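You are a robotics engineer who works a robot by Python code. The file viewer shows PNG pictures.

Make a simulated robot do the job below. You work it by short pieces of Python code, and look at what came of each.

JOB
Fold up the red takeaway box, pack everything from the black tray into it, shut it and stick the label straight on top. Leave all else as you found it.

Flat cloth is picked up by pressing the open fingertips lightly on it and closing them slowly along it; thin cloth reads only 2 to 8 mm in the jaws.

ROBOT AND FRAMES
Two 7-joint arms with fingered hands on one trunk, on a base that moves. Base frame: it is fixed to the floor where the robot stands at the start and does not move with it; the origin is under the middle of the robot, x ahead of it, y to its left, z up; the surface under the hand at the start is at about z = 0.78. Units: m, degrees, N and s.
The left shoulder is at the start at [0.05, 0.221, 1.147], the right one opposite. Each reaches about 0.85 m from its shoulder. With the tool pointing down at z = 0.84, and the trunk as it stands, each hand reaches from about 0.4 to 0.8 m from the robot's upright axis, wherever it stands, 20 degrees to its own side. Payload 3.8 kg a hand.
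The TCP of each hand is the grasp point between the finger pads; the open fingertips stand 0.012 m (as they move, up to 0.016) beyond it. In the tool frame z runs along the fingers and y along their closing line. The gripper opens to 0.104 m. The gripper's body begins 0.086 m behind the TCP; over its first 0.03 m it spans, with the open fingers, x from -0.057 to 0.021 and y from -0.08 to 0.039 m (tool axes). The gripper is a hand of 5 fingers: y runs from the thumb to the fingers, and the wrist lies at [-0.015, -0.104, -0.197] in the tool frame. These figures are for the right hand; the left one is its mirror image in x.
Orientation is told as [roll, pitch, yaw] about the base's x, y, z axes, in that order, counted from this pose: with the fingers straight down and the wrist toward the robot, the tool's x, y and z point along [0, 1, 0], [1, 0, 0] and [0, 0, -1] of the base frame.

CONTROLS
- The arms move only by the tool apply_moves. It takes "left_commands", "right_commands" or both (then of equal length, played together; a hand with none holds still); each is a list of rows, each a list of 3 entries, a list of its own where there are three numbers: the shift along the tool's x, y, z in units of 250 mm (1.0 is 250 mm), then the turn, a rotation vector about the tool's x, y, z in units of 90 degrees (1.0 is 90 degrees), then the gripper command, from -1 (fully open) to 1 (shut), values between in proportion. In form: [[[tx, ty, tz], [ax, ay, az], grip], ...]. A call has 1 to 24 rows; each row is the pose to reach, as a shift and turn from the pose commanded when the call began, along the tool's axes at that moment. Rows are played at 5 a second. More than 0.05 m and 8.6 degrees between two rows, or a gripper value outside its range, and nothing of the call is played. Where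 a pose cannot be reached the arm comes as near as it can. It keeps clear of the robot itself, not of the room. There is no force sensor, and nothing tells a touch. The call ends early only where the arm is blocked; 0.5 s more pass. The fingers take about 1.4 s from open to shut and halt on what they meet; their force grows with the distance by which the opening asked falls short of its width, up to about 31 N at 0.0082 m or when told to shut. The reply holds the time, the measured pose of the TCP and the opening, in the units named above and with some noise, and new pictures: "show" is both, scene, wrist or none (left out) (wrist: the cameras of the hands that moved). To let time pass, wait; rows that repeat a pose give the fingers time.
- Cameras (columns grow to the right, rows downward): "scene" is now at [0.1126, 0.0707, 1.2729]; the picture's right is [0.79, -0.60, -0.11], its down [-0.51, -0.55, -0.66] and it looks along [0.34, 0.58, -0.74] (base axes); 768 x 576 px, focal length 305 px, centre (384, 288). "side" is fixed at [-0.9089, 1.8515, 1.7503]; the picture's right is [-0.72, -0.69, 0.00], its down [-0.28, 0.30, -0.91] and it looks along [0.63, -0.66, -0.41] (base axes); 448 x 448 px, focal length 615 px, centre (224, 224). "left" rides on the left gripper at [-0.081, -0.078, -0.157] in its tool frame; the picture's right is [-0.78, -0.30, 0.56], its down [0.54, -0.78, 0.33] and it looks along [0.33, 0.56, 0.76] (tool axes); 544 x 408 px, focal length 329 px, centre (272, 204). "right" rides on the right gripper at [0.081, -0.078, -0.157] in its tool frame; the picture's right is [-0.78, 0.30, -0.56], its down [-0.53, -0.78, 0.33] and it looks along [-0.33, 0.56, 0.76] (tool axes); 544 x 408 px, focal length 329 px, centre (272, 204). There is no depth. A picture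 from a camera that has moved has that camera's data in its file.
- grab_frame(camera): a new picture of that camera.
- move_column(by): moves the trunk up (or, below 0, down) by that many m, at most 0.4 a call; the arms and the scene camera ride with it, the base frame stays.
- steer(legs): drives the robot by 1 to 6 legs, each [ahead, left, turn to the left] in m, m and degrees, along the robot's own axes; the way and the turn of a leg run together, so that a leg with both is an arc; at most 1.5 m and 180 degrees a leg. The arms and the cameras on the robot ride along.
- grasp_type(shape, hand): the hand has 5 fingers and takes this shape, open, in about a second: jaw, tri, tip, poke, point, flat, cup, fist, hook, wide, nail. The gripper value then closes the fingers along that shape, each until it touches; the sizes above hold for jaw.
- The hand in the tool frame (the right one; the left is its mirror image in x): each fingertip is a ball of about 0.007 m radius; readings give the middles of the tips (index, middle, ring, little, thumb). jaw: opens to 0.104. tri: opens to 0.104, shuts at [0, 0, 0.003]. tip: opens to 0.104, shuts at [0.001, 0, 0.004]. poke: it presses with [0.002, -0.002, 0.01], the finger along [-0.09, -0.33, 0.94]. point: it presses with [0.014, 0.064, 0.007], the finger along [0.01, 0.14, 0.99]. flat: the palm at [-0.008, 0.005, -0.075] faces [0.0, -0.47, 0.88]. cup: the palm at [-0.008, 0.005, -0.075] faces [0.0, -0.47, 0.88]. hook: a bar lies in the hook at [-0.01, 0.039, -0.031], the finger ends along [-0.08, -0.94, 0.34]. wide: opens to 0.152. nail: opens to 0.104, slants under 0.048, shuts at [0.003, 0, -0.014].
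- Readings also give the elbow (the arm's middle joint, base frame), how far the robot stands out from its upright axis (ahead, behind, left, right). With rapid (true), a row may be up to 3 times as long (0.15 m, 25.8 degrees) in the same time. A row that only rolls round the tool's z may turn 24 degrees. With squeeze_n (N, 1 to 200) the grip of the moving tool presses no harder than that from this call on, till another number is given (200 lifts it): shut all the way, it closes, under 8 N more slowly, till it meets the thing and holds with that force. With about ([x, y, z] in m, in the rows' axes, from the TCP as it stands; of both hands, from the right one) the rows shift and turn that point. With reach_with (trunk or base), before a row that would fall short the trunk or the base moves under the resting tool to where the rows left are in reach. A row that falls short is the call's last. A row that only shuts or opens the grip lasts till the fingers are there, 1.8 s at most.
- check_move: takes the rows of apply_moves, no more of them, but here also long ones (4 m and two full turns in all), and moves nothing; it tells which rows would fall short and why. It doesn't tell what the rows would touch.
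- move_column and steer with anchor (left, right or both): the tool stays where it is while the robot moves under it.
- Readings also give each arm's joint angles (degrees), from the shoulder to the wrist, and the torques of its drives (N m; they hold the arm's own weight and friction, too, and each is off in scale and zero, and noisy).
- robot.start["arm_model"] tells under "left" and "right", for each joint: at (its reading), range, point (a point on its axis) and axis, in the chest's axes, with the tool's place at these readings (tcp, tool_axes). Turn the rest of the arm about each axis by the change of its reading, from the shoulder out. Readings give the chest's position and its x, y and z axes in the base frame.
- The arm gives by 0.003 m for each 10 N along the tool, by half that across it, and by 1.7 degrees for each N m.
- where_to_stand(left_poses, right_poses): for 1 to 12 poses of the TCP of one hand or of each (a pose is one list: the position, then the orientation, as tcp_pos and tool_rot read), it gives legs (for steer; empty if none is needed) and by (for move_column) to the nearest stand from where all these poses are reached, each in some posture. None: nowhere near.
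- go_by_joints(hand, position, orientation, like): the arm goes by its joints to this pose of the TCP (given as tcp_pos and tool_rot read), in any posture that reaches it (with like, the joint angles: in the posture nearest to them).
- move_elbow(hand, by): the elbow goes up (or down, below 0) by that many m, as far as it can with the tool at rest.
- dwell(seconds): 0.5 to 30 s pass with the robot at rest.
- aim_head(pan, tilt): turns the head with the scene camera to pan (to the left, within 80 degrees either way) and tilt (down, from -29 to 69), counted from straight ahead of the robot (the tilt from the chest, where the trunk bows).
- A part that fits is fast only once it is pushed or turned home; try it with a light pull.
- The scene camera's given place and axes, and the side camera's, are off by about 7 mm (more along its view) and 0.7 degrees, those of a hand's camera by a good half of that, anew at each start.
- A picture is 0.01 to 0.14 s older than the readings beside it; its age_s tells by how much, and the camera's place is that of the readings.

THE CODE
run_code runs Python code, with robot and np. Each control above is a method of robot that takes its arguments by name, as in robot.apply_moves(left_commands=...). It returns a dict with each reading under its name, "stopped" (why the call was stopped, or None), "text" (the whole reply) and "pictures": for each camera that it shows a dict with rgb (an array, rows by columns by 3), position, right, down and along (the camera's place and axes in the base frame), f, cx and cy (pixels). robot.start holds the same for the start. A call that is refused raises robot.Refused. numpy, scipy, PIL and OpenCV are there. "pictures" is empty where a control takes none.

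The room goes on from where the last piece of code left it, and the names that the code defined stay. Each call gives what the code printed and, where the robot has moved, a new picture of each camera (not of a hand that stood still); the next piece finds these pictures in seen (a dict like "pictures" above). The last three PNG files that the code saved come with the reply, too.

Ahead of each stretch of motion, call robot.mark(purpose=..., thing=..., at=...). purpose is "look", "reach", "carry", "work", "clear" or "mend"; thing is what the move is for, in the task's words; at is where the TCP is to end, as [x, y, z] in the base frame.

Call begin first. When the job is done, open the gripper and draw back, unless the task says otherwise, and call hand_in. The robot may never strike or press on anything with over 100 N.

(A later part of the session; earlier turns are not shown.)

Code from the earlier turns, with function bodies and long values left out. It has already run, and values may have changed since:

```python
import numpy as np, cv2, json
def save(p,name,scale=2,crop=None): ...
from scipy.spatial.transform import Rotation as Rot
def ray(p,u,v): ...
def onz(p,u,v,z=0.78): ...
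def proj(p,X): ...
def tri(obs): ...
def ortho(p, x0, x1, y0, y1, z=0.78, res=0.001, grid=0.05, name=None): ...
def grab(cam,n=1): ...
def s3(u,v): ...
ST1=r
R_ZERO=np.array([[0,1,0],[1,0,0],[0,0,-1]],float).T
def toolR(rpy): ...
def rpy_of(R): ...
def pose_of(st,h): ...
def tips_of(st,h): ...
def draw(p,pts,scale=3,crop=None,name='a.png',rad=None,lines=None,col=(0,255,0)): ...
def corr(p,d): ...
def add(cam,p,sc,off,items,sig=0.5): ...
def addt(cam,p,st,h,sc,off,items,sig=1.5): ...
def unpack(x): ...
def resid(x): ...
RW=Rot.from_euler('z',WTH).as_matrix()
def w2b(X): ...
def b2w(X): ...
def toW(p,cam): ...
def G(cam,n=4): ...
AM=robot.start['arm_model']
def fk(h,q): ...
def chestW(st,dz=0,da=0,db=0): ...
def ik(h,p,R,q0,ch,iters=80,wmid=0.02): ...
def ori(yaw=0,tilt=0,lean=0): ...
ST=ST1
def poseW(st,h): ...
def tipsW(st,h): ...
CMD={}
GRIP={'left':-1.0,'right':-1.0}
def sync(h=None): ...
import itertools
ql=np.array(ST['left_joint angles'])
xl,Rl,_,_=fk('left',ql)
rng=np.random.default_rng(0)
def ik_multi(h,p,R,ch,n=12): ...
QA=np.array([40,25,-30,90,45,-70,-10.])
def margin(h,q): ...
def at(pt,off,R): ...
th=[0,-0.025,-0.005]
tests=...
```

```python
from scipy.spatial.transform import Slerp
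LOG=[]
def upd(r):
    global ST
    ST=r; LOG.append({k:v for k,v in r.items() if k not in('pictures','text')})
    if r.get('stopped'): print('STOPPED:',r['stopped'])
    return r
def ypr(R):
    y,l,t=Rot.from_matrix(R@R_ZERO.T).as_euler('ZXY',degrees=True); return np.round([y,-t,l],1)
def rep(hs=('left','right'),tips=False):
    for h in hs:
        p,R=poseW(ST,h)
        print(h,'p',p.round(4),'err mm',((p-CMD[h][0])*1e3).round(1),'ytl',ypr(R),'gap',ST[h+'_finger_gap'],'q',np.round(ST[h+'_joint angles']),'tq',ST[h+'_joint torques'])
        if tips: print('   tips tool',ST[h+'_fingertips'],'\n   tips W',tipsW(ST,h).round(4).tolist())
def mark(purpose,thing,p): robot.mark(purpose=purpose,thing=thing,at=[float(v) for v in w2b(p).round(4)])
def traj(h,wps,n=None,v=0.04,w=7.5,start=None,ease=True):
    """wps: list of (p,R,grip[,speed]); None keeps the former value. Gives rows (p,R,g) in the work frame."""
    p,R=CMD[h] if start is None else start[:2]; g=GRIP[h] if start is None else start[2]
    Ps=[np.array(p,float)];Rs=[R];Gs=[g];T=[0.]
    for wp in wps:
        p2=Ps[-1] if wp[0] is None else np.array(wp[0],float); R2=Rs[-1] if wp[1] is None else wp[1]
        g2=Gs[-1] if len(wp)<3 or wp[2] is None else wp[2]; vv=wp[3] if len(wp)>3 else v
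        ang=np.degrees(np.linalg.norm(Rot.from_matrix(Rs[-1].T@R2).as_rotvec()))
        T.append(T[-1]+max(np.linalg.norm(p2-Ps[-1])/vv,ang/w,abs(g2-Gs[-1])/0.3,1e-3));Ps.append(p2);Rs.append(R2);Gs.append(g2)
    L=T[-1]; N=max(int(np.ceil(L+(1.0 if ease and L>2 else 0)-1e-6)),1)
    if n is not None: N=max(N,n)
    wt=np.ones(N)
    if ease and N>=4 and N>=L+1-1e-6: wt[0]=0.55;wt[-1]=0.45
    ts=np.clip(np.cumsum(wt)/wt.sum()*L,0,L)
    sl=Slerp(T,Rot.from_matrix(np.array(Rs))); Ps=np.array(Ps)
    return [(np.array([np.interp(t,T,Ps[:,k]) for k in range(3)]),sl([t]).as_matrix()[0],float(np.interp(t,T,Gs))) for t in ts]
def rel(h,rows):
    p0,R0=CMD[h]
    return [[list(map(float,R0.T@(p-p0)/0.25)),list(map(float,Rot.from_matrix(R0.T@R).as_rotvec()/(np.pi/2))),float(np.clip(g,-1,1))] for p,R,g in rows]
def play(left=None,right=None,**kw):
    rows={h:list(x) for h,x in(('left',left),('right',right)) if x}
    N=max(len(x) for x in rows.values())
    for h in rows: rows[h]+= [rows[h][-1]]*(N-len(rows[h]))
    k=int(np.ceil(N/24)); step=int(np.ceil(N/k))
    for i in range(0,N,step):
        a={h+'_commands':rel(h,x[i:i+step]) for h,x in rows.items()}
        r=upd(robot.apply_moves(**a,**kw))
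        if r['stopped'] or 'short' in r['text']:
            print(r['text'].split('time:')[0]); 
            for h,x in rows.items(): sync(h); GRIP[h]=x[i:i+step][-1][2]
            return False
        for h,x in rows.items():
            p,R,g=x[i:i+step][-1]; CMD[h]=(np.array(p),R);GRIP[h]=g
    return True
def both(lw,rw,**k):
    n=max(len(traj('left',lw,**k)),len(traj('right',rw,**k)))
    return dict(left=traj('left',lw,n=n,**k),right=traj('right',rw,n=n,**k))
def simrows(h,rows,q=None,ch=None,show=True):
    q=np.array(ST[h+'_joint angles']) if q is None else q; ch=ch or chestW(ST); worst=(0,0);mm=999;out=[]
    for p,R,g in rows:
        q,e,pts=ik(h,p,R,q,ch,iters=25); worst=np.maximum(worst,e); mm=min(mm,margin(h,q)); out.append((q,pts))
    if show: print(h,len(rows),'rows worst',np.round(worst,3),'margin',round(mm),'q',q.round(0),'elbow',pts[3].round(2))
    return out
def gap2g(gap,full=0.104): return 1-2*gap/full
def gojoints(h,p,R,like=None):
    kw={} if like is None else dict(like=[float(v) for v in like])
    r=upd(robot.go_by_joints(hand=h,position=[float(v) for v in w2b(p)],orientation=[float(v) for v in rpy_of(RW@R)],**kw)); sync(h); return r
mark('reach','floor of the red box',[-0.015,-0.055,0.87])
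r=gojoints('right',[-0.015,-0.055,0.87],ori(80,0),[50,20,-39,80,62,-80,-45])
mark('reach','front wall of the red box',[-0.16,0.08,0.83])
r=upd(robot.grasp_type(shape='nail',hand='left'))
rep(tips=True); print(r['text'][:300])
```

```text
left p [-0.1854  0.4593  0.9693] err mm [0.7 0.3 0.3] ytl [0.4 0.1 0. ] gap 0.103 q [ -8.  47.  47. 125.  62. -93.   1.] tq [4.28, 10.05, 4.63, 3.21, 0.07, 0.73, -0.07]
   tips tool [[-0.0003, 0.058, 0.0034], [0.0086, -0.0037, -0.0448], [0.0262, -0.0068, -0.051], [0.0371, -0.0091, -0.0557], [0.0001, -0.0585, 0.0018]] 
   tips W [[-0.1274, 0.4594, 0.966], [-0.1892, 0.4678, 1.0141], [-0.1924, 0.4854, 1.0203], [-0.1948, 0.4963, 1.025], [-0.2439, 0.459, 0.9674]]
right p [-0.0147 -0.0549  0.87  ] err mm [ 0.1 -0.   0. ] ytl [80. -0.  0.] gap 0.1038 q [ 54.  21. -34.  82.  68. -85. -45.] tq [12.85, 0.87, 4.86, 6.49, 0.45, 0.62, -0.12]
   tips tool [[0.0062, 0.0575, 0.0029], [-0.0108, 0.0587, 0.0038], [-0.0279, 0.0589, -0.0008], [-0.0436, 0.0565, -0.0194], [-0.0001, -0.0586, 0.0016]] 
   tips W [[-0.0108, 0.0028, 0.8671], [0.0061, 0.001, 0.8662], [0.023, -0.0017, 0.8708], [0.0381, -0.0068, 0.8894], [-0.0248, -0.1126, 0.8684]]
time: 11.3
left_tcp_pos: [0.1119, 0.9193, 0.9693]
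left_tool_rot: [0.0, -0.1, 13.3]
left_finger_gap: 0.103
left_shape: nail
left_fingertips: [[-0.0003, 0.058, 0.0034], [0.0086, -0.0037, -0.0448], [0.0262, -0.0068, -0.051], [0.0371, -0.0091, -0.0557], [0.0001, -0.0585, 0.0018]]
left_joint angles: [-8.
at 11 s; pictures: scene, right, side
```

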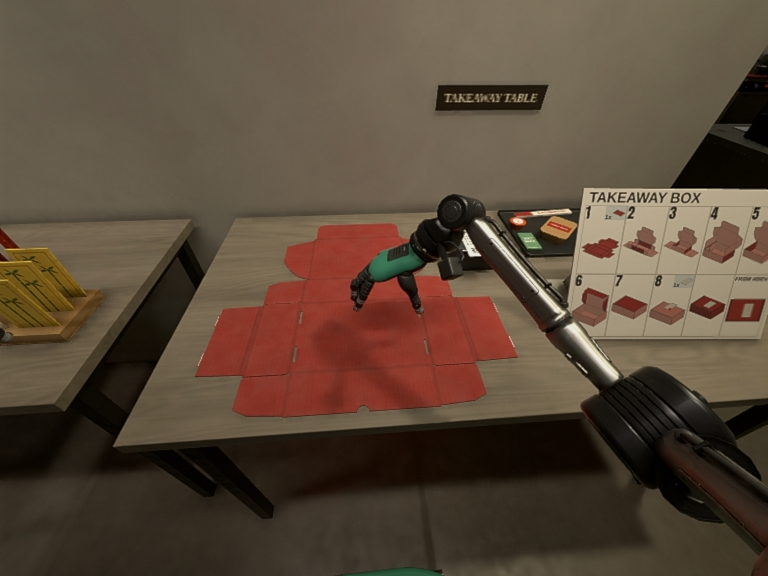

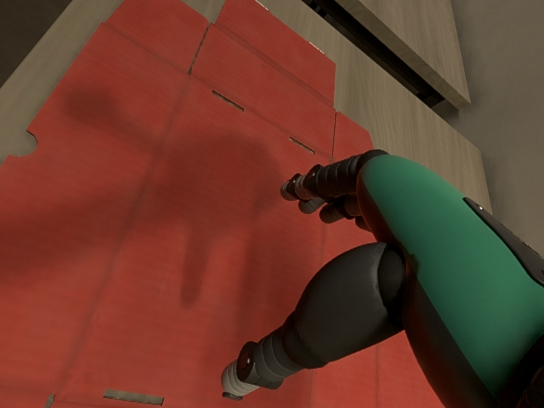

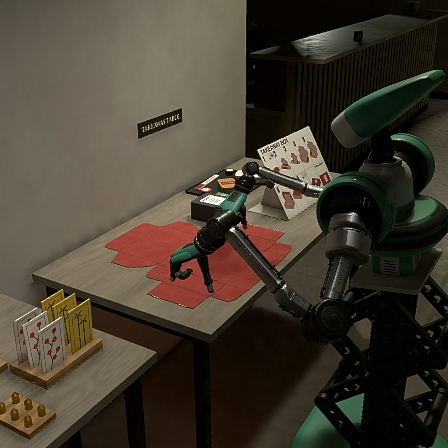

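```python
RA=grab('right',3); STA=ST
mark('reach','front wall of the red box',[-0.165,0.08,0.82])
lw=[([-0.17,0.14,0.88],ori(-5,12),gap2g(0.04)),([-0.165,0.08,0.822],ori(-5,15),gap2g(0.032),0.025)]
rw=[([-0.015,-0.055,0.80],None,None,0.02),([-0.015,-0.055,0.7885],None,None,0.004)]
b=both(lw,rw); simrows('left',b['left'])
play(**b); rep(tips=True)
l=G('left'); s=G('scene'); rr=G('right')
draw(l,tipsW(ST,'left'),3,None,'a.png',0.007)
draw(s,tipsW(ST,'left'),5,(220,270,480,450),'b.png',0.007);
```

```text
left 13 rows worst [0.062 8.288] margin 2 q [ 14.  38. -48. 137. -12. -78.  55.] elbow [-0.48  0.38  0.91]

left p [-0.1764  0.3176  0.9288] err mm [0. 0. 0.] ytl [-1.9  5.2 -0.6] gap 0.0723 q [-11.  42.  27. 144.  45. -84.  18.] tq [4.33, 5.95, 4.14, 3.64, -0.08, 0.86, -0.14]
   tips tool [[0.0001, 0.0401, 0.0052], [0.0083, -0.0045, -0.0485], [0.0251, -0.0068, -0.0544], [0.0373, -0.0085, -0.0619], [0.0006, -0.0413, 0.0031]] 
   tips W [[-0.136, 0.3163, 0.9273], [-0.185, 0.3267, 0.9766], [-0.1873, 0.3436, 0.9821], [-0.1893, 0.356, 0.9893], [-0.2172, 0.3194, 0.922]]
right p [-0.0154 -0.0536  0.8221] err mm [0. 0. 0.] ytl [80. -0.  0.] gap 0.1038 q [ 50.  20. -35.  79.  66. -81. -49.] tq [12.81, 1.43, 4.98, 7.06, 0.44, 0.63, -0.09]
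   tips tool [[0.0062, 0.0575, 0.0029], [-0.0108, 0.0587, 0.0038], [-0.0279, 0.0589, -0.0008], [-0.0436, 0.0565, -0.0194], [-0.0001, -0.0586, 0.0016]] 
   tips W [[-0.0115, 0.0041, 0.8192], [0.0054, 0.0023, 0.8183], [0.0223, -0.0005, 0.8229], [0.0373, -0.0055, 0.8415], [-0.0255, -0.1113, 0.8205]]
at 13 s; pictures: scene, right, left, side, a.png, b.png
```

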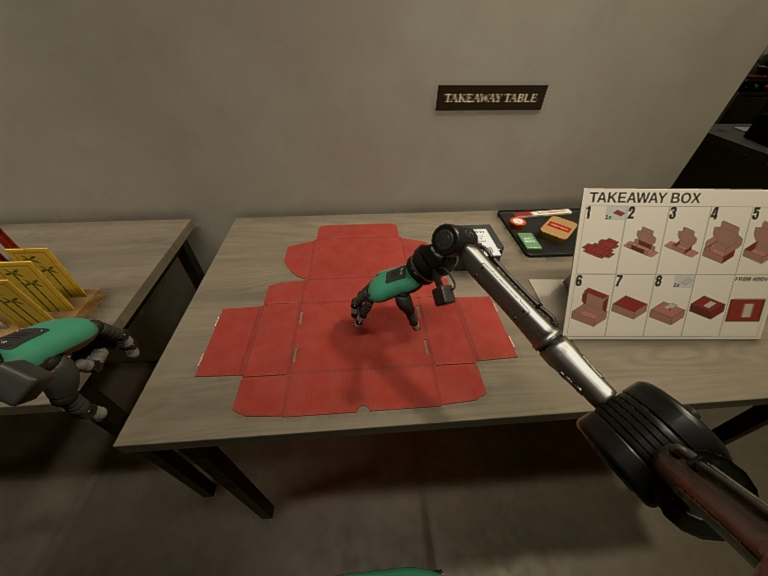

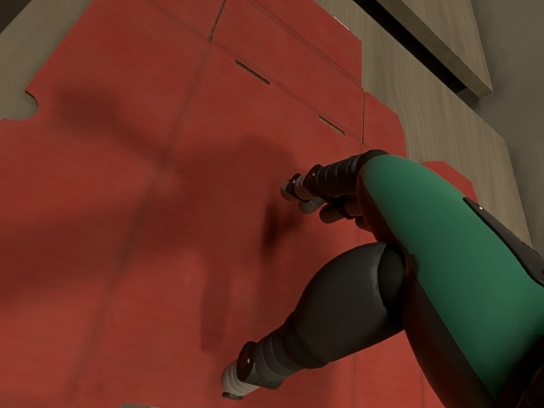

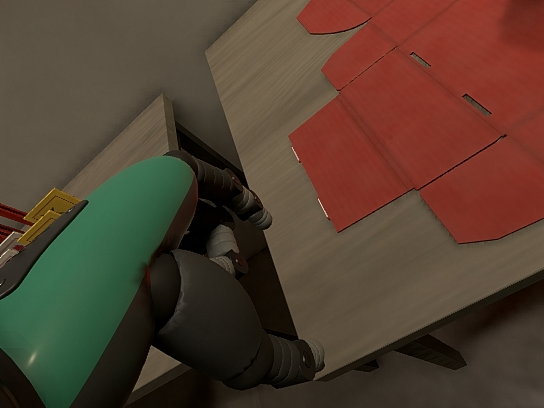

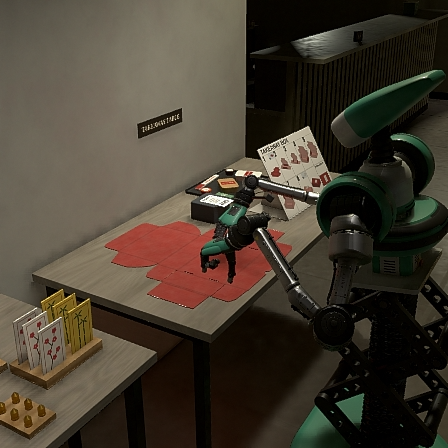

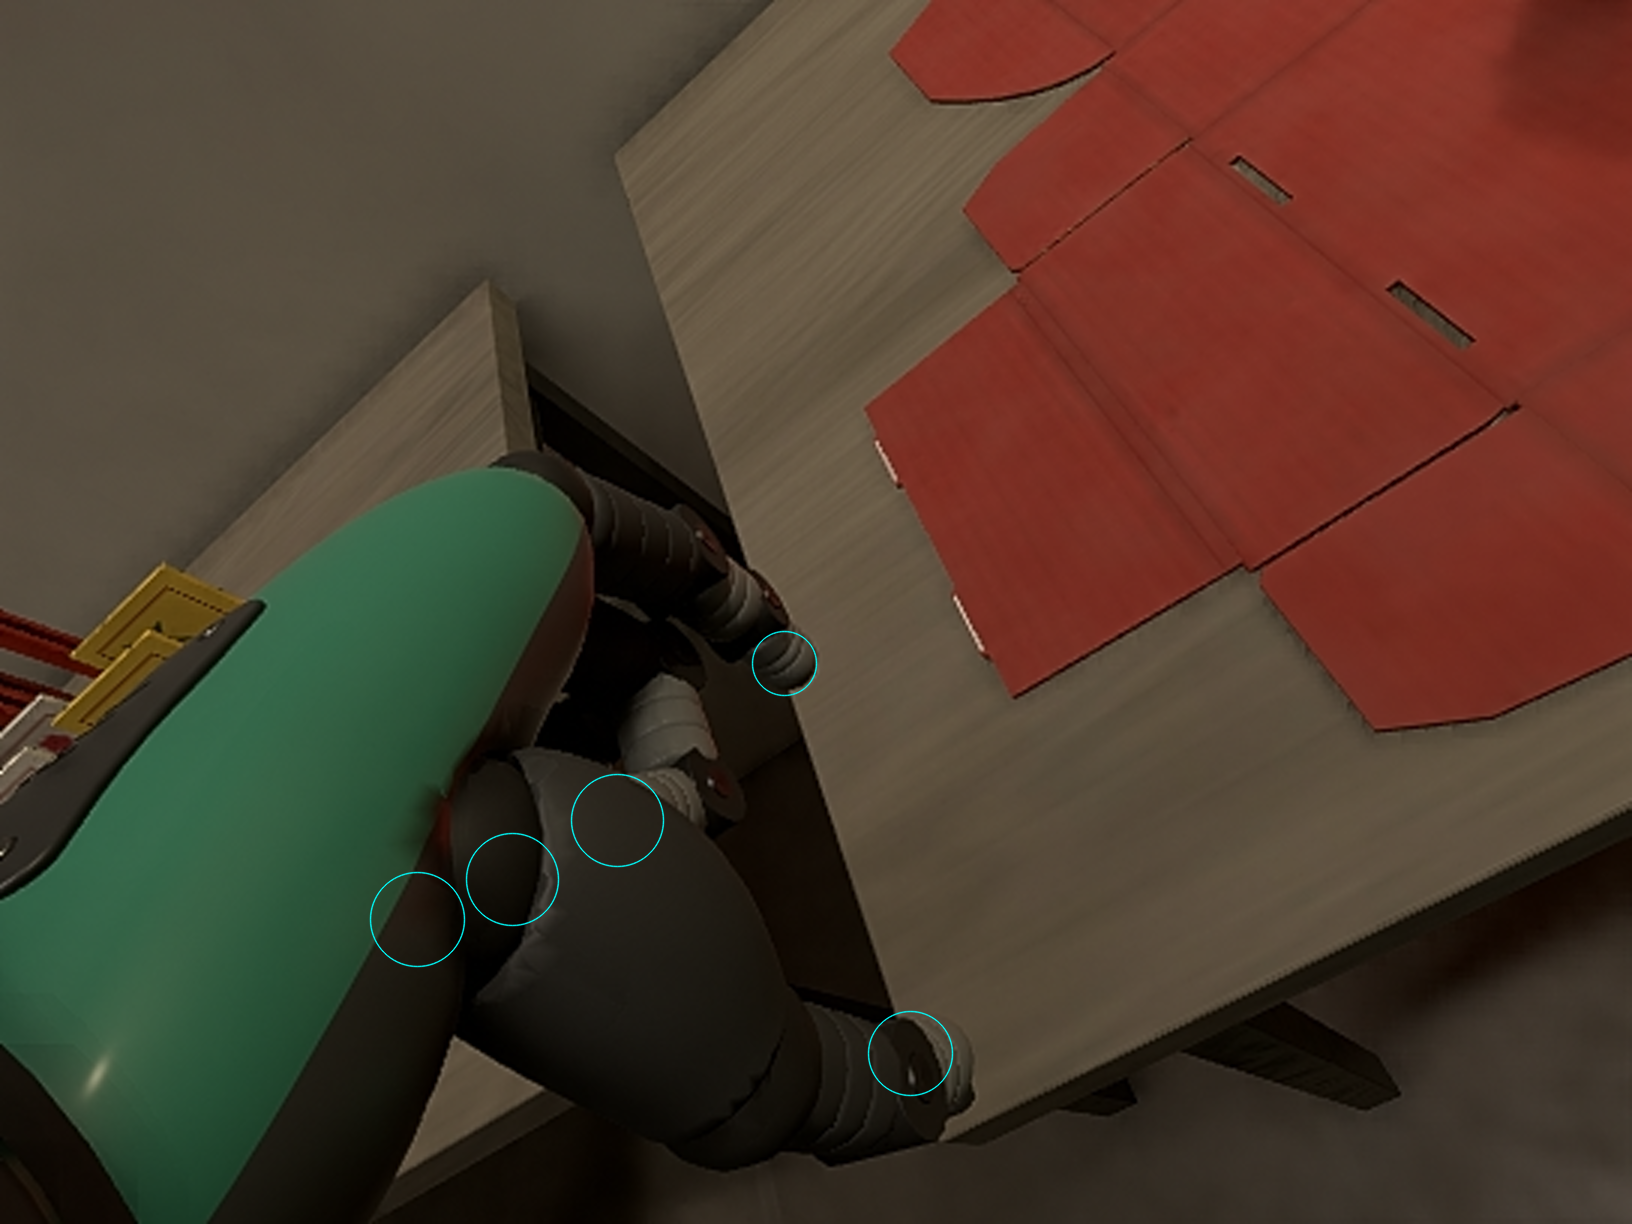

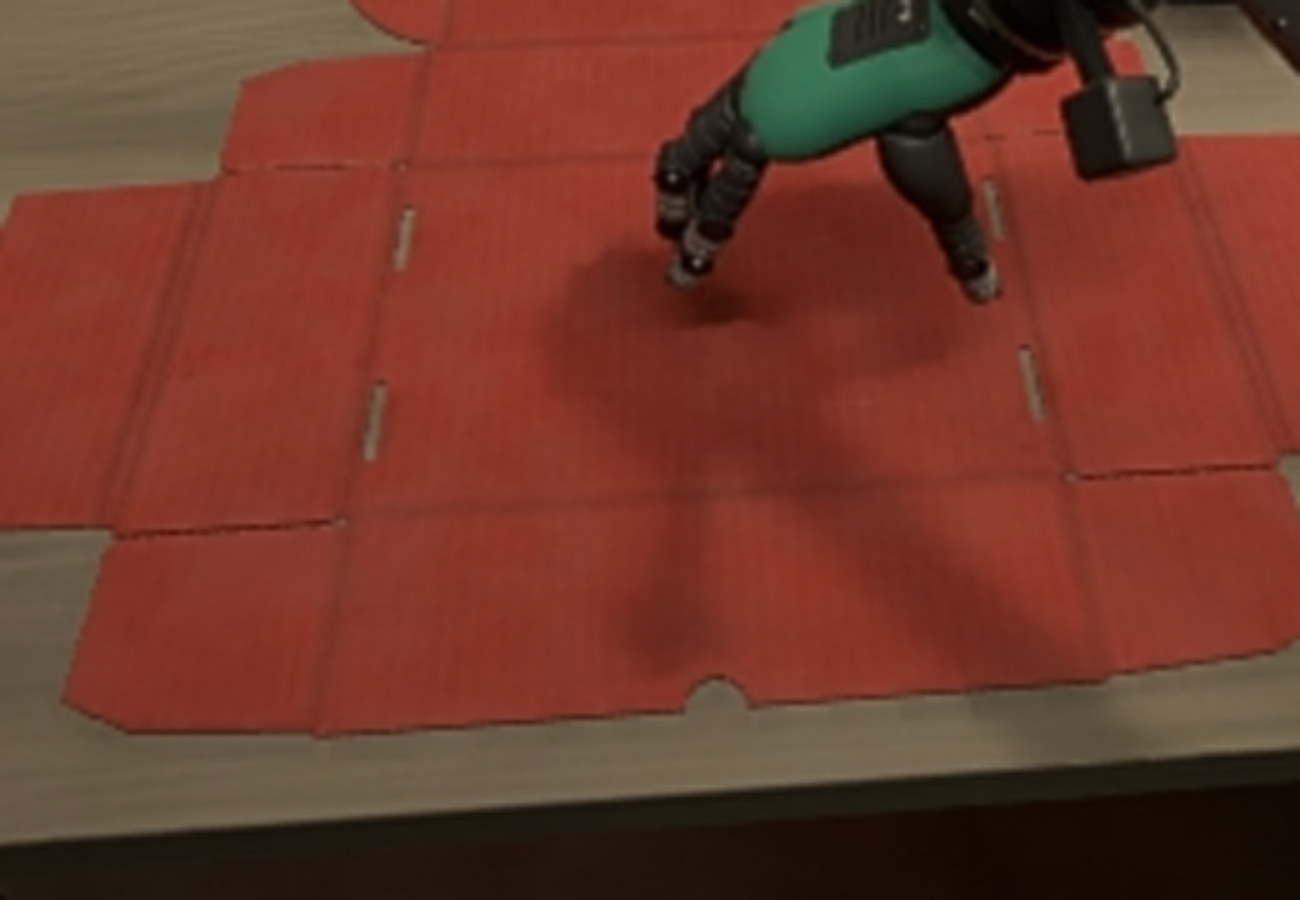

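```python
print(LOG[-1]['stopped']); print(ST['text'][:200]); print(ST['text'][-400:])
LB=grab('left',3); RB=grab('right',3); STB=ST
lw=[([-0.14,0.22,0.86],ori(-5,8),gap2g(0.05)),([-0.15,0.12,0.835],ori(-5,12),gap2g(0.032)),([-0.165,0.08,0.822],ori(-5,15),gap2g(0.032),0.025)]
rw=[([-0.015,-0.055,0.80],ori(80,0),None,0.02),([-0.015,-0.055,0.7885],None,None,0.004)]
b=both(lw,rw); simrows('left',b['left'])
c=robot.check_move(left_commands=rel('left',b['left']),right_commands=rel('right',b['right'])); print(c)
```

```text
None
time: 12.8
left_tcp_pos: [0.1523, 0.7832, 0.9288]
left_tool_rot: [-0.6, -5.2, 11.1]
left_finger_gap: 0.0723
left_shape: nail
left_fingertips: [[0.0001, 0.0401, 0.0052], [0.0083, -0.0045, -0.0485], [0.
 turn about the tool's z of: [220.0, 0.0]
right joints allow a turn about the tool's z of: [150.0, -70.0]
trunk travel left (down, up): [-0.225, 0.231]
robot x, y, heading: [-0.1623, 0.388, 13.5]
stands out: [0.616, 0.376, 0.503, 0.382]
chest position: [-0.1465, 0.3893, 1.1535]
chest axes: [[0.9632, 0.229, -0.1404], [-0.2314, 0.9729, -0.0003], [0.1365, 0.0327, 0.9901]]
head pan, tilt: [-4.9, 35.1]
left 9 rows worst [0.013 1.865] margin 2 q [  7.  32. -41. 137. -14. -76.  48.] elbow [-0.5   0.36  0.89]
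{'stopped': None, 'text': 'every row is in reach\nleft fingertips at the last pose, as now bent (base frame): [[0.255, 0.56, 0.827], [0.198, 0.561, 0.867], [0.191, 0.576, 0.873], [0.187, 0.588, 0.88], [0.176, 0.549, 0.808]]\nright fingertips at the last pose, as now bent (base frame): [[0.385, 0.512, 0.785], [0.402, 0.514, 0.784], [0.419, 0.515, 0.788], [0.434, 0.514, 0.807], [0.397, 0.396, 0.786]]', 'every row is in reach': '', 'left fingertips at the last pose, as now bent (base frame)': [[0.255, 0.56, 0.827], [0.198, 0.561, 0.867], [0.191, 0.576, 0.873], [0.187, 0.588, 0.88], [0.176, 0.549, 0.808]], 'right fingertips at the last pose, as now bent (base frame)': [[0.385, 0.512, 0.785], [0.402, 0.514, 0.784], [0.419, 0.515, 0.788], [0.434, 0.514, 0.807], [0.397, 0.396, 0.786]], 'pictures': {}}
at 13 s; pictures: scene, side
```

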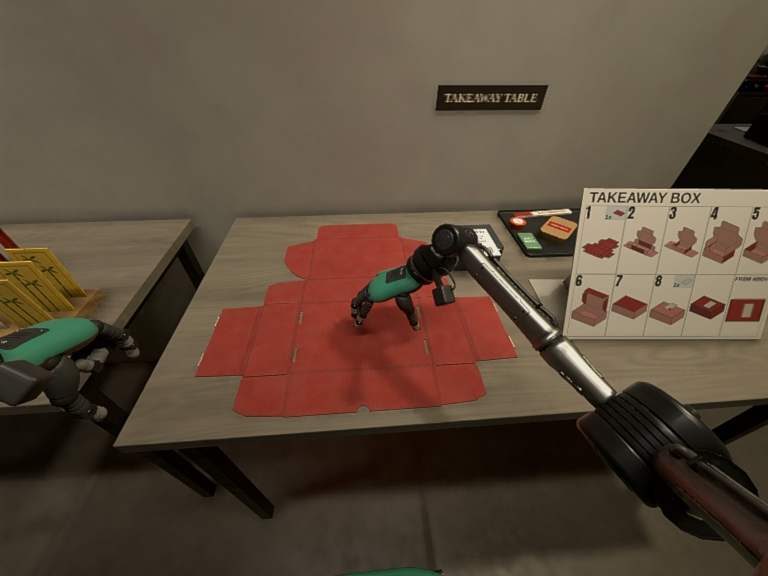

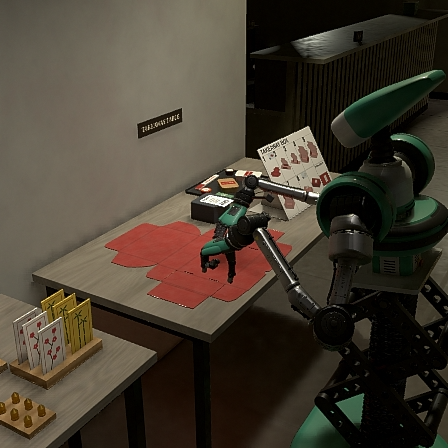

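```python
print([l for l in ST['text'].split('\n') if 'short' in l or 'row' in l])
def play(left=None,right=None,force=False,**kw):
    rows={h:list(x) for h,x in(('left',left),('right',right)) if x}
    N=max(len(x) for x in rows.values())
    for h in rows: rows[h]+= [rows[h][-1]]*(N-len(rows[h]))
    k=int(np.ceil(N/24)); step=int(np.ceil(N/k))
    for i in range(0,N,step):
        a={h+'_commands':rel(h,x[i:i+step]) for h,x in rows.items()}
        if not force:
            c=robot.check_move(**a)
            if 'every row is in reach' not in c['text']:
                print('NOT PLAYED from row',i,':',c['text'][:700]); return False
        r=upd(robot.apply_moves(**a,**kw))
        if r['stopped'] or 'short' in r['text']:
            print([l for l in r['text'].split('\n') if 'short' in l or 'row' in l or 'block' in l])
            for h,x in rows.items(): sync(h); GRIP[h]=x[i:i+step][-1][2]
            return False
        for h,x in rows.items():
            p,R,g=x[i:i+step][-1]; CMD[h]=(np.array(p),R);GRIP[h]=g
    return True
GRIP['left']=gap2g(0.0723)
b=both(lw,rw)
play(**b); rep(tips=True)
l=G('left'); s=G('scene'); rr=G('right')
draw(l,tipsW(ST,'left'),3,None,'a.png',0.007)
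draw(s,tipsW(ST,'left'),5,(220,270,480,450),'b.png',0.007);
```

```text
['left hand out of reach, approached as far as the arm can: row 5 (row 5: joint 4 at its end (1 is at the shoulder); short by 0.029 m and 1.0 degrees)']
left p [-0.168   0.0815  0.8209] err mm [-3.   1.5 -1.1] ytl [-5.2 14.9  0.5] gap 0.0321 q [ -0.  25. -36. 137. -17. -74.  39.] tq [4.17, 0.49, 1.72, 6.8, -0.41, 0.79, -0.1]
   tips tool [[-0.002, 0.0231, -0.0146], [0.0086, -0.005, -0.0469], [0.0251, -0.0068, -0.0544], [0.0373, -0.0085, -0.0619], [-0.0011, -0.0244, -0.0151]] 
   tips W [[-0.1497, 0.0777, 0.8409], [-0.1841, 0.0912, 0.865], [-0.1862, 0.1079, 0.8719], [-0.1887, 0.1204, 0.8788], [-0.1954, 0.0828, 0.8292]]
right p [-0.0151 -0.0555  0.7927] err mm [-0.1 -0.5  4.2] ytl [80.   1.1 -0.4] gap 0.1039 q [ 48.  20. -35.  77.  66. -77. -53.] tq [7.86, 2.11, 2.01, 4.52, -0.43, 0.22, -0.22]
   tips tool [[0.0062, 0.0575, 0.0029], [-0.0108, 0.0587, 0.0038], [-0.0279, 0.0589, -0.0008], [-0.0436, 0.0565, -0.0194], [-0.0005, -0.0595, 0.0022]] 
   tips W [[-0.0112, 0.0022, 0.7909], [0.0057, 0.0005, 0.7901], [0.0226, -0.0024, 0.7948], [0.0374, -0.0078, 0.8135], [-0.025, -0.1141, 0.7894]]
at 16 s; pictures: scene, right, left, side, a.png, b.png
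```

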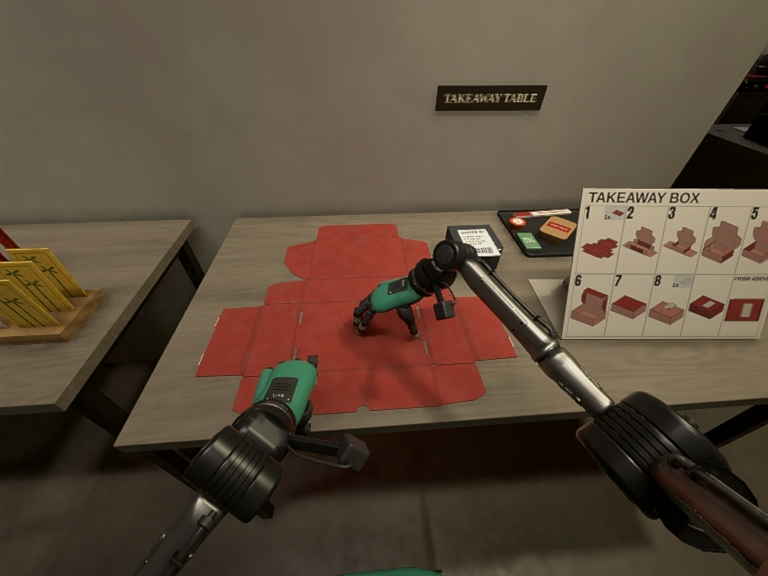

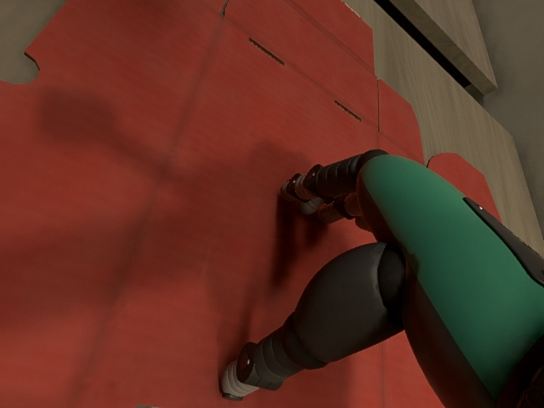

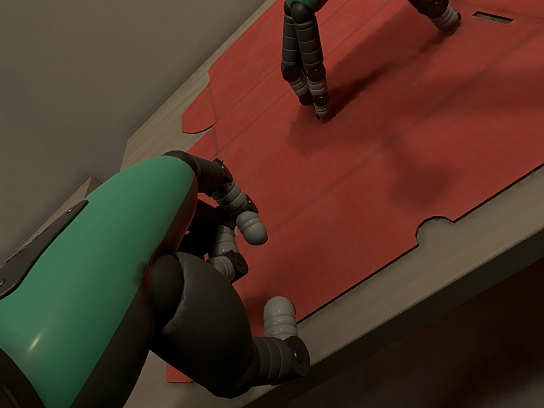

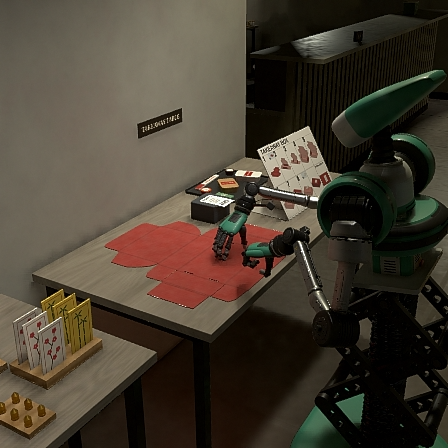

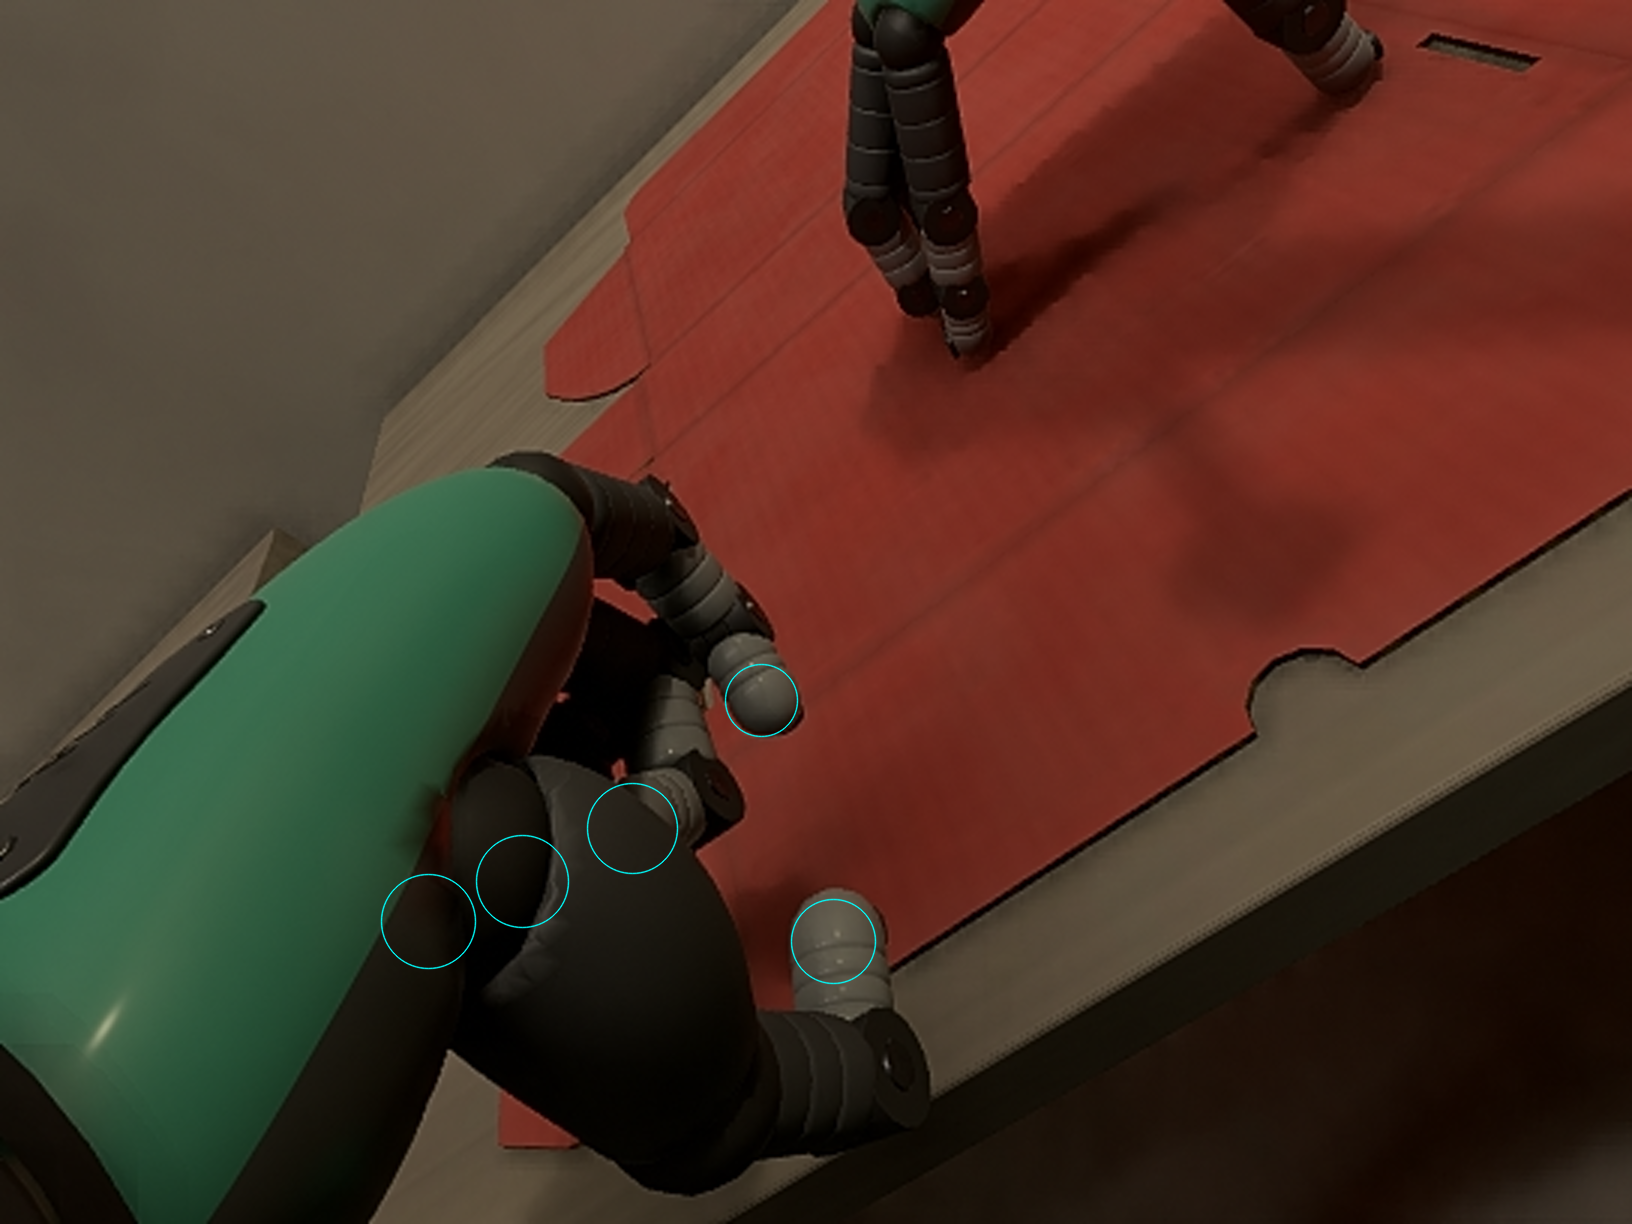

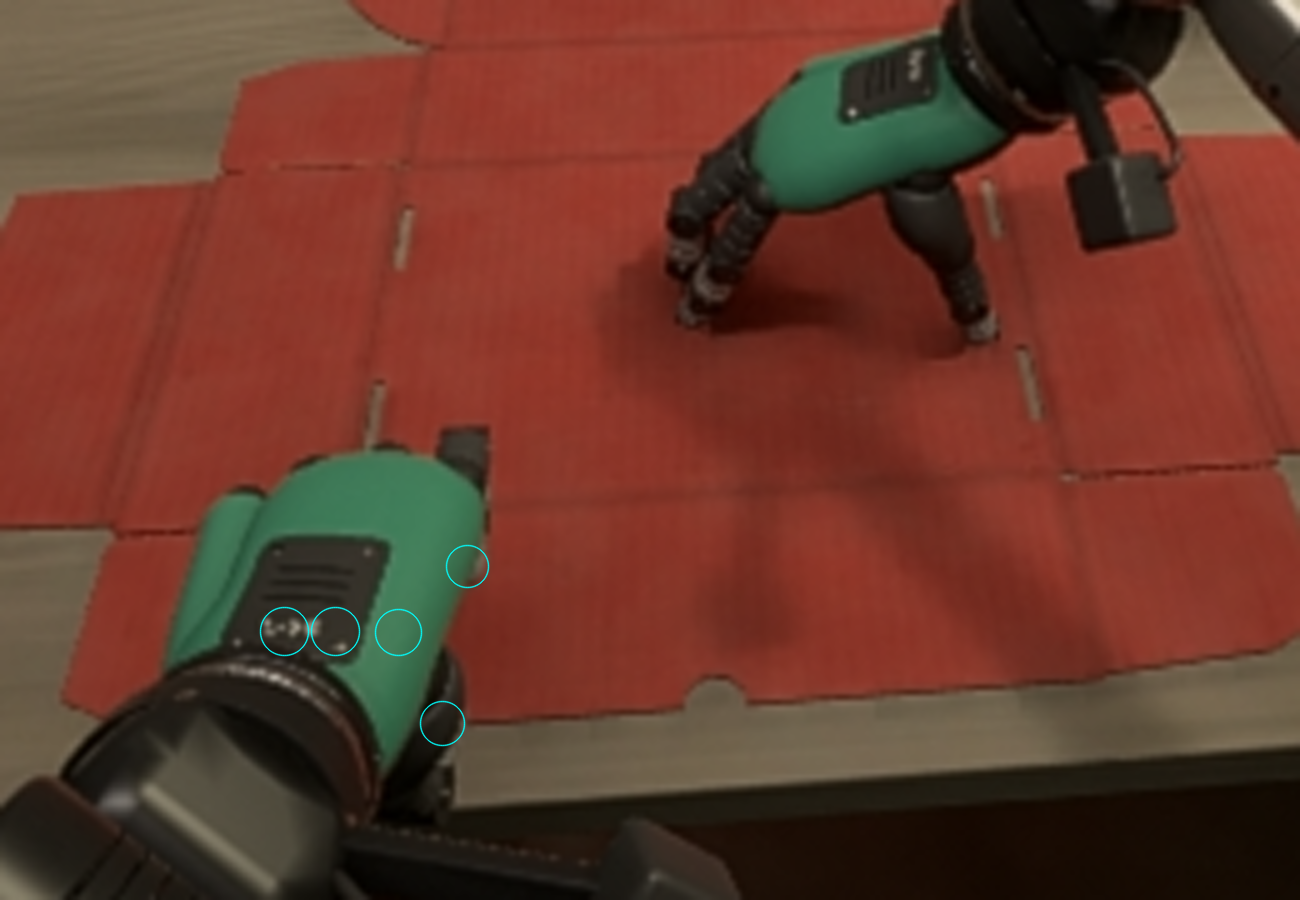

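```python
sync('left')
def ontool(p,h,u,v,x):
    P_,R_=poseW(ST,h); o=R_.T@(p['position']-P_); d=R_.T@ray(p,u,v); return o+d*(x-o[0])/d[0]
print('thumb IP',ontool(l,'left',897/3,1062/3,-0.0011-0.0085))
print('index DIP',ontool(l,'left',752/3,610/3,-0.002-0.007),'PIP',ontool(l,'left',674/3,508/3,-0.002-0.008))
print('middle DIP',ontool(l,'left',718/3,787/3,0.0086-0.007))
# right hand seen from left camera
for nme,(u,v) in dict(rDIP=(964,297),rPIP=(951,215),rMCP=(905,35),rnail=(954,355),rthIP=(1310,22),rthnail=(1378,45)).items():
    print(nme,ontool(l,'right',u/3,v/3,0.0062+0.007 if 'th' not in nme and 'nail' not in nme else (0.008 if nme=='rthIP' else 0.004)))
save(l,'a.png',7,(200,170,360,400)); save(l,'b.png',7,(270,0,480,140))
ortho(l,-0.22,-0.08,-0.15,0.12,z=0.7825,res=0.0002,grid=0.01,name='c.png');
```

```text
thumb IP [-0.0096 -0.0467 -0.0236]
index DIP [-0.009   0.0382 -0.0201] PIP [-0.01    0.0538 -0.0389]
middle DIP [ 0.0016  0.0021 -0.0318]
rDIP [ 0.0132  0.0522 -0.0132]
rPIP [ 0.0132  0.0426 -0.0364]
rMCP [ 0.0132  0.0284 -0.0811]
rnail [0.004  0.0659 0.0069]
rthIP [ 0.008  -0.0539 -0.0183]
rthnail [ 0.004  -0.0679  0.0007]
at 16 s; pictures: a.png, b.png, c.png
```

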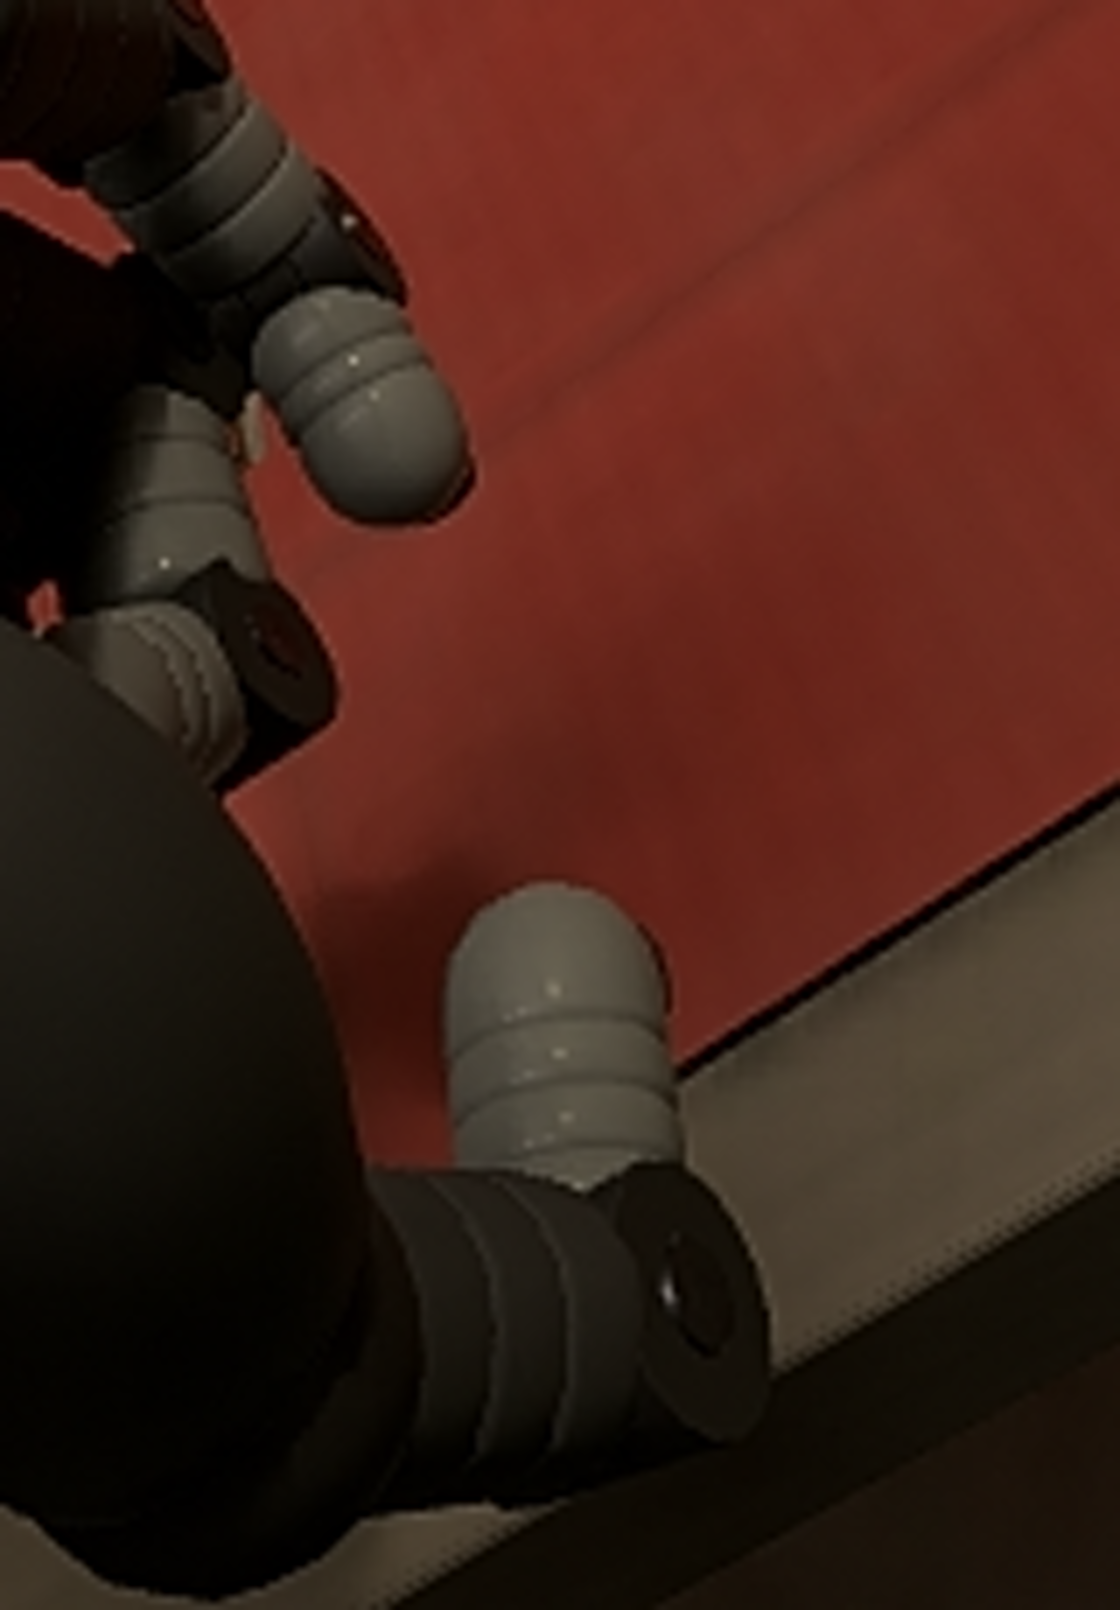

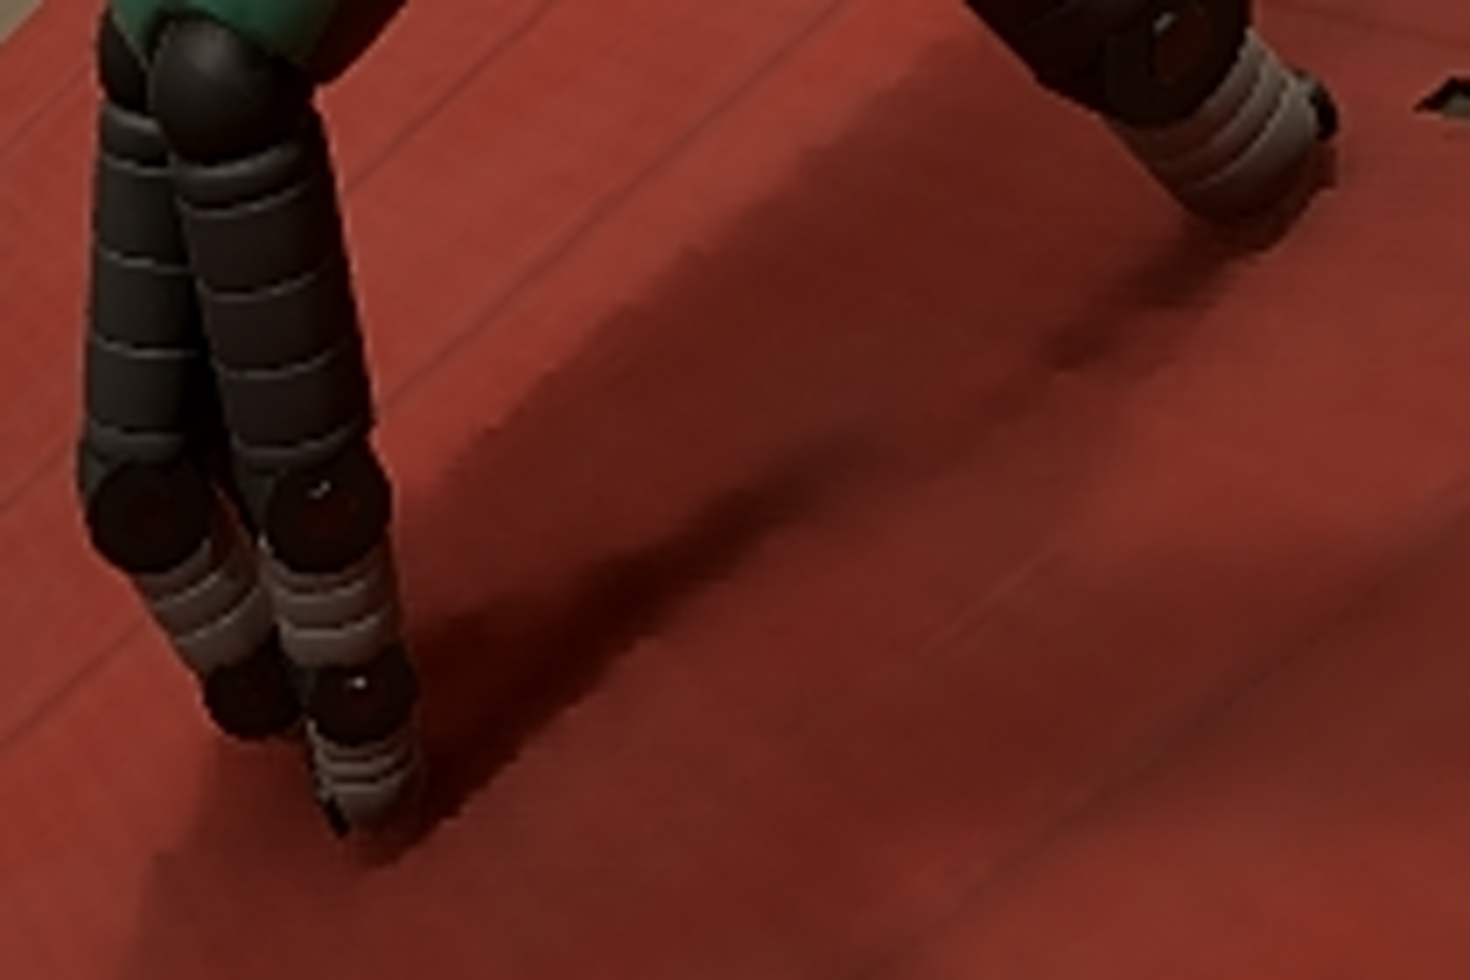

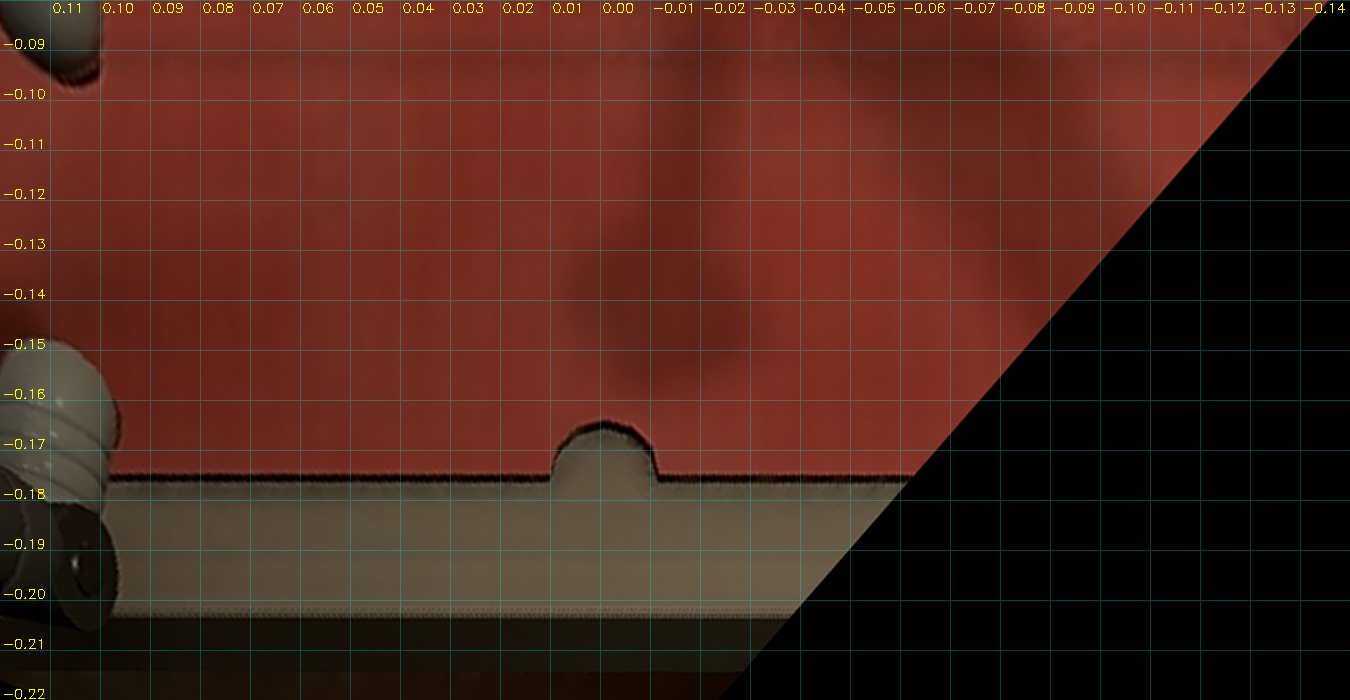

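```python
TH={'left':np.array([-0.0011,-0.0244,-0.0151]),'right':np.array([0.0011,-0.0244,-0.0151])}
Rf=ori(-5,10)
play(left=traj('left',[(at([-0.189,0.08,0.797],TH['left'],Rf),Rf,None,0.02),(at([-0.189,0.08,0.7872],TH['left'],Rf),Rf,None,0.004)]))
rep(['left'],tips=True)
l=G('left'); save(l,'a.png',6,(190,200,400,400))
```

```text
left p [-0.1596  0.0782  0.7778] err mm [ 2.7 -0.6  1.2] ytl [-5.3 10.1 -0.3] gap 0.0321 q [  1.  24. -36. 130. -13. -72.  39.] tq [4.32, -0.52, 1.58, 6.84, -0.5, 0.75, -0.06]
   tips tool [[-0.002, 0.0231, -0.0146], [0.0086, -0.005, -0.0469], [0.0251, -0.0068, -0.0544], [0.0373, -0.0085, -0.0619], [-0.0011, -0.0244, -0.0151]] 
   tips W [[-0.1397, 0.0744, 0.7962], [-0.1719, 0.0882, 0.8231], [-0.1735, 0.1049, 0.83], [-0.1753, 0.1174, 0.8371], [-0.1863, 0.0796, 0.7884]]
at 17 s; pictures: scene, left, side, a.png
```

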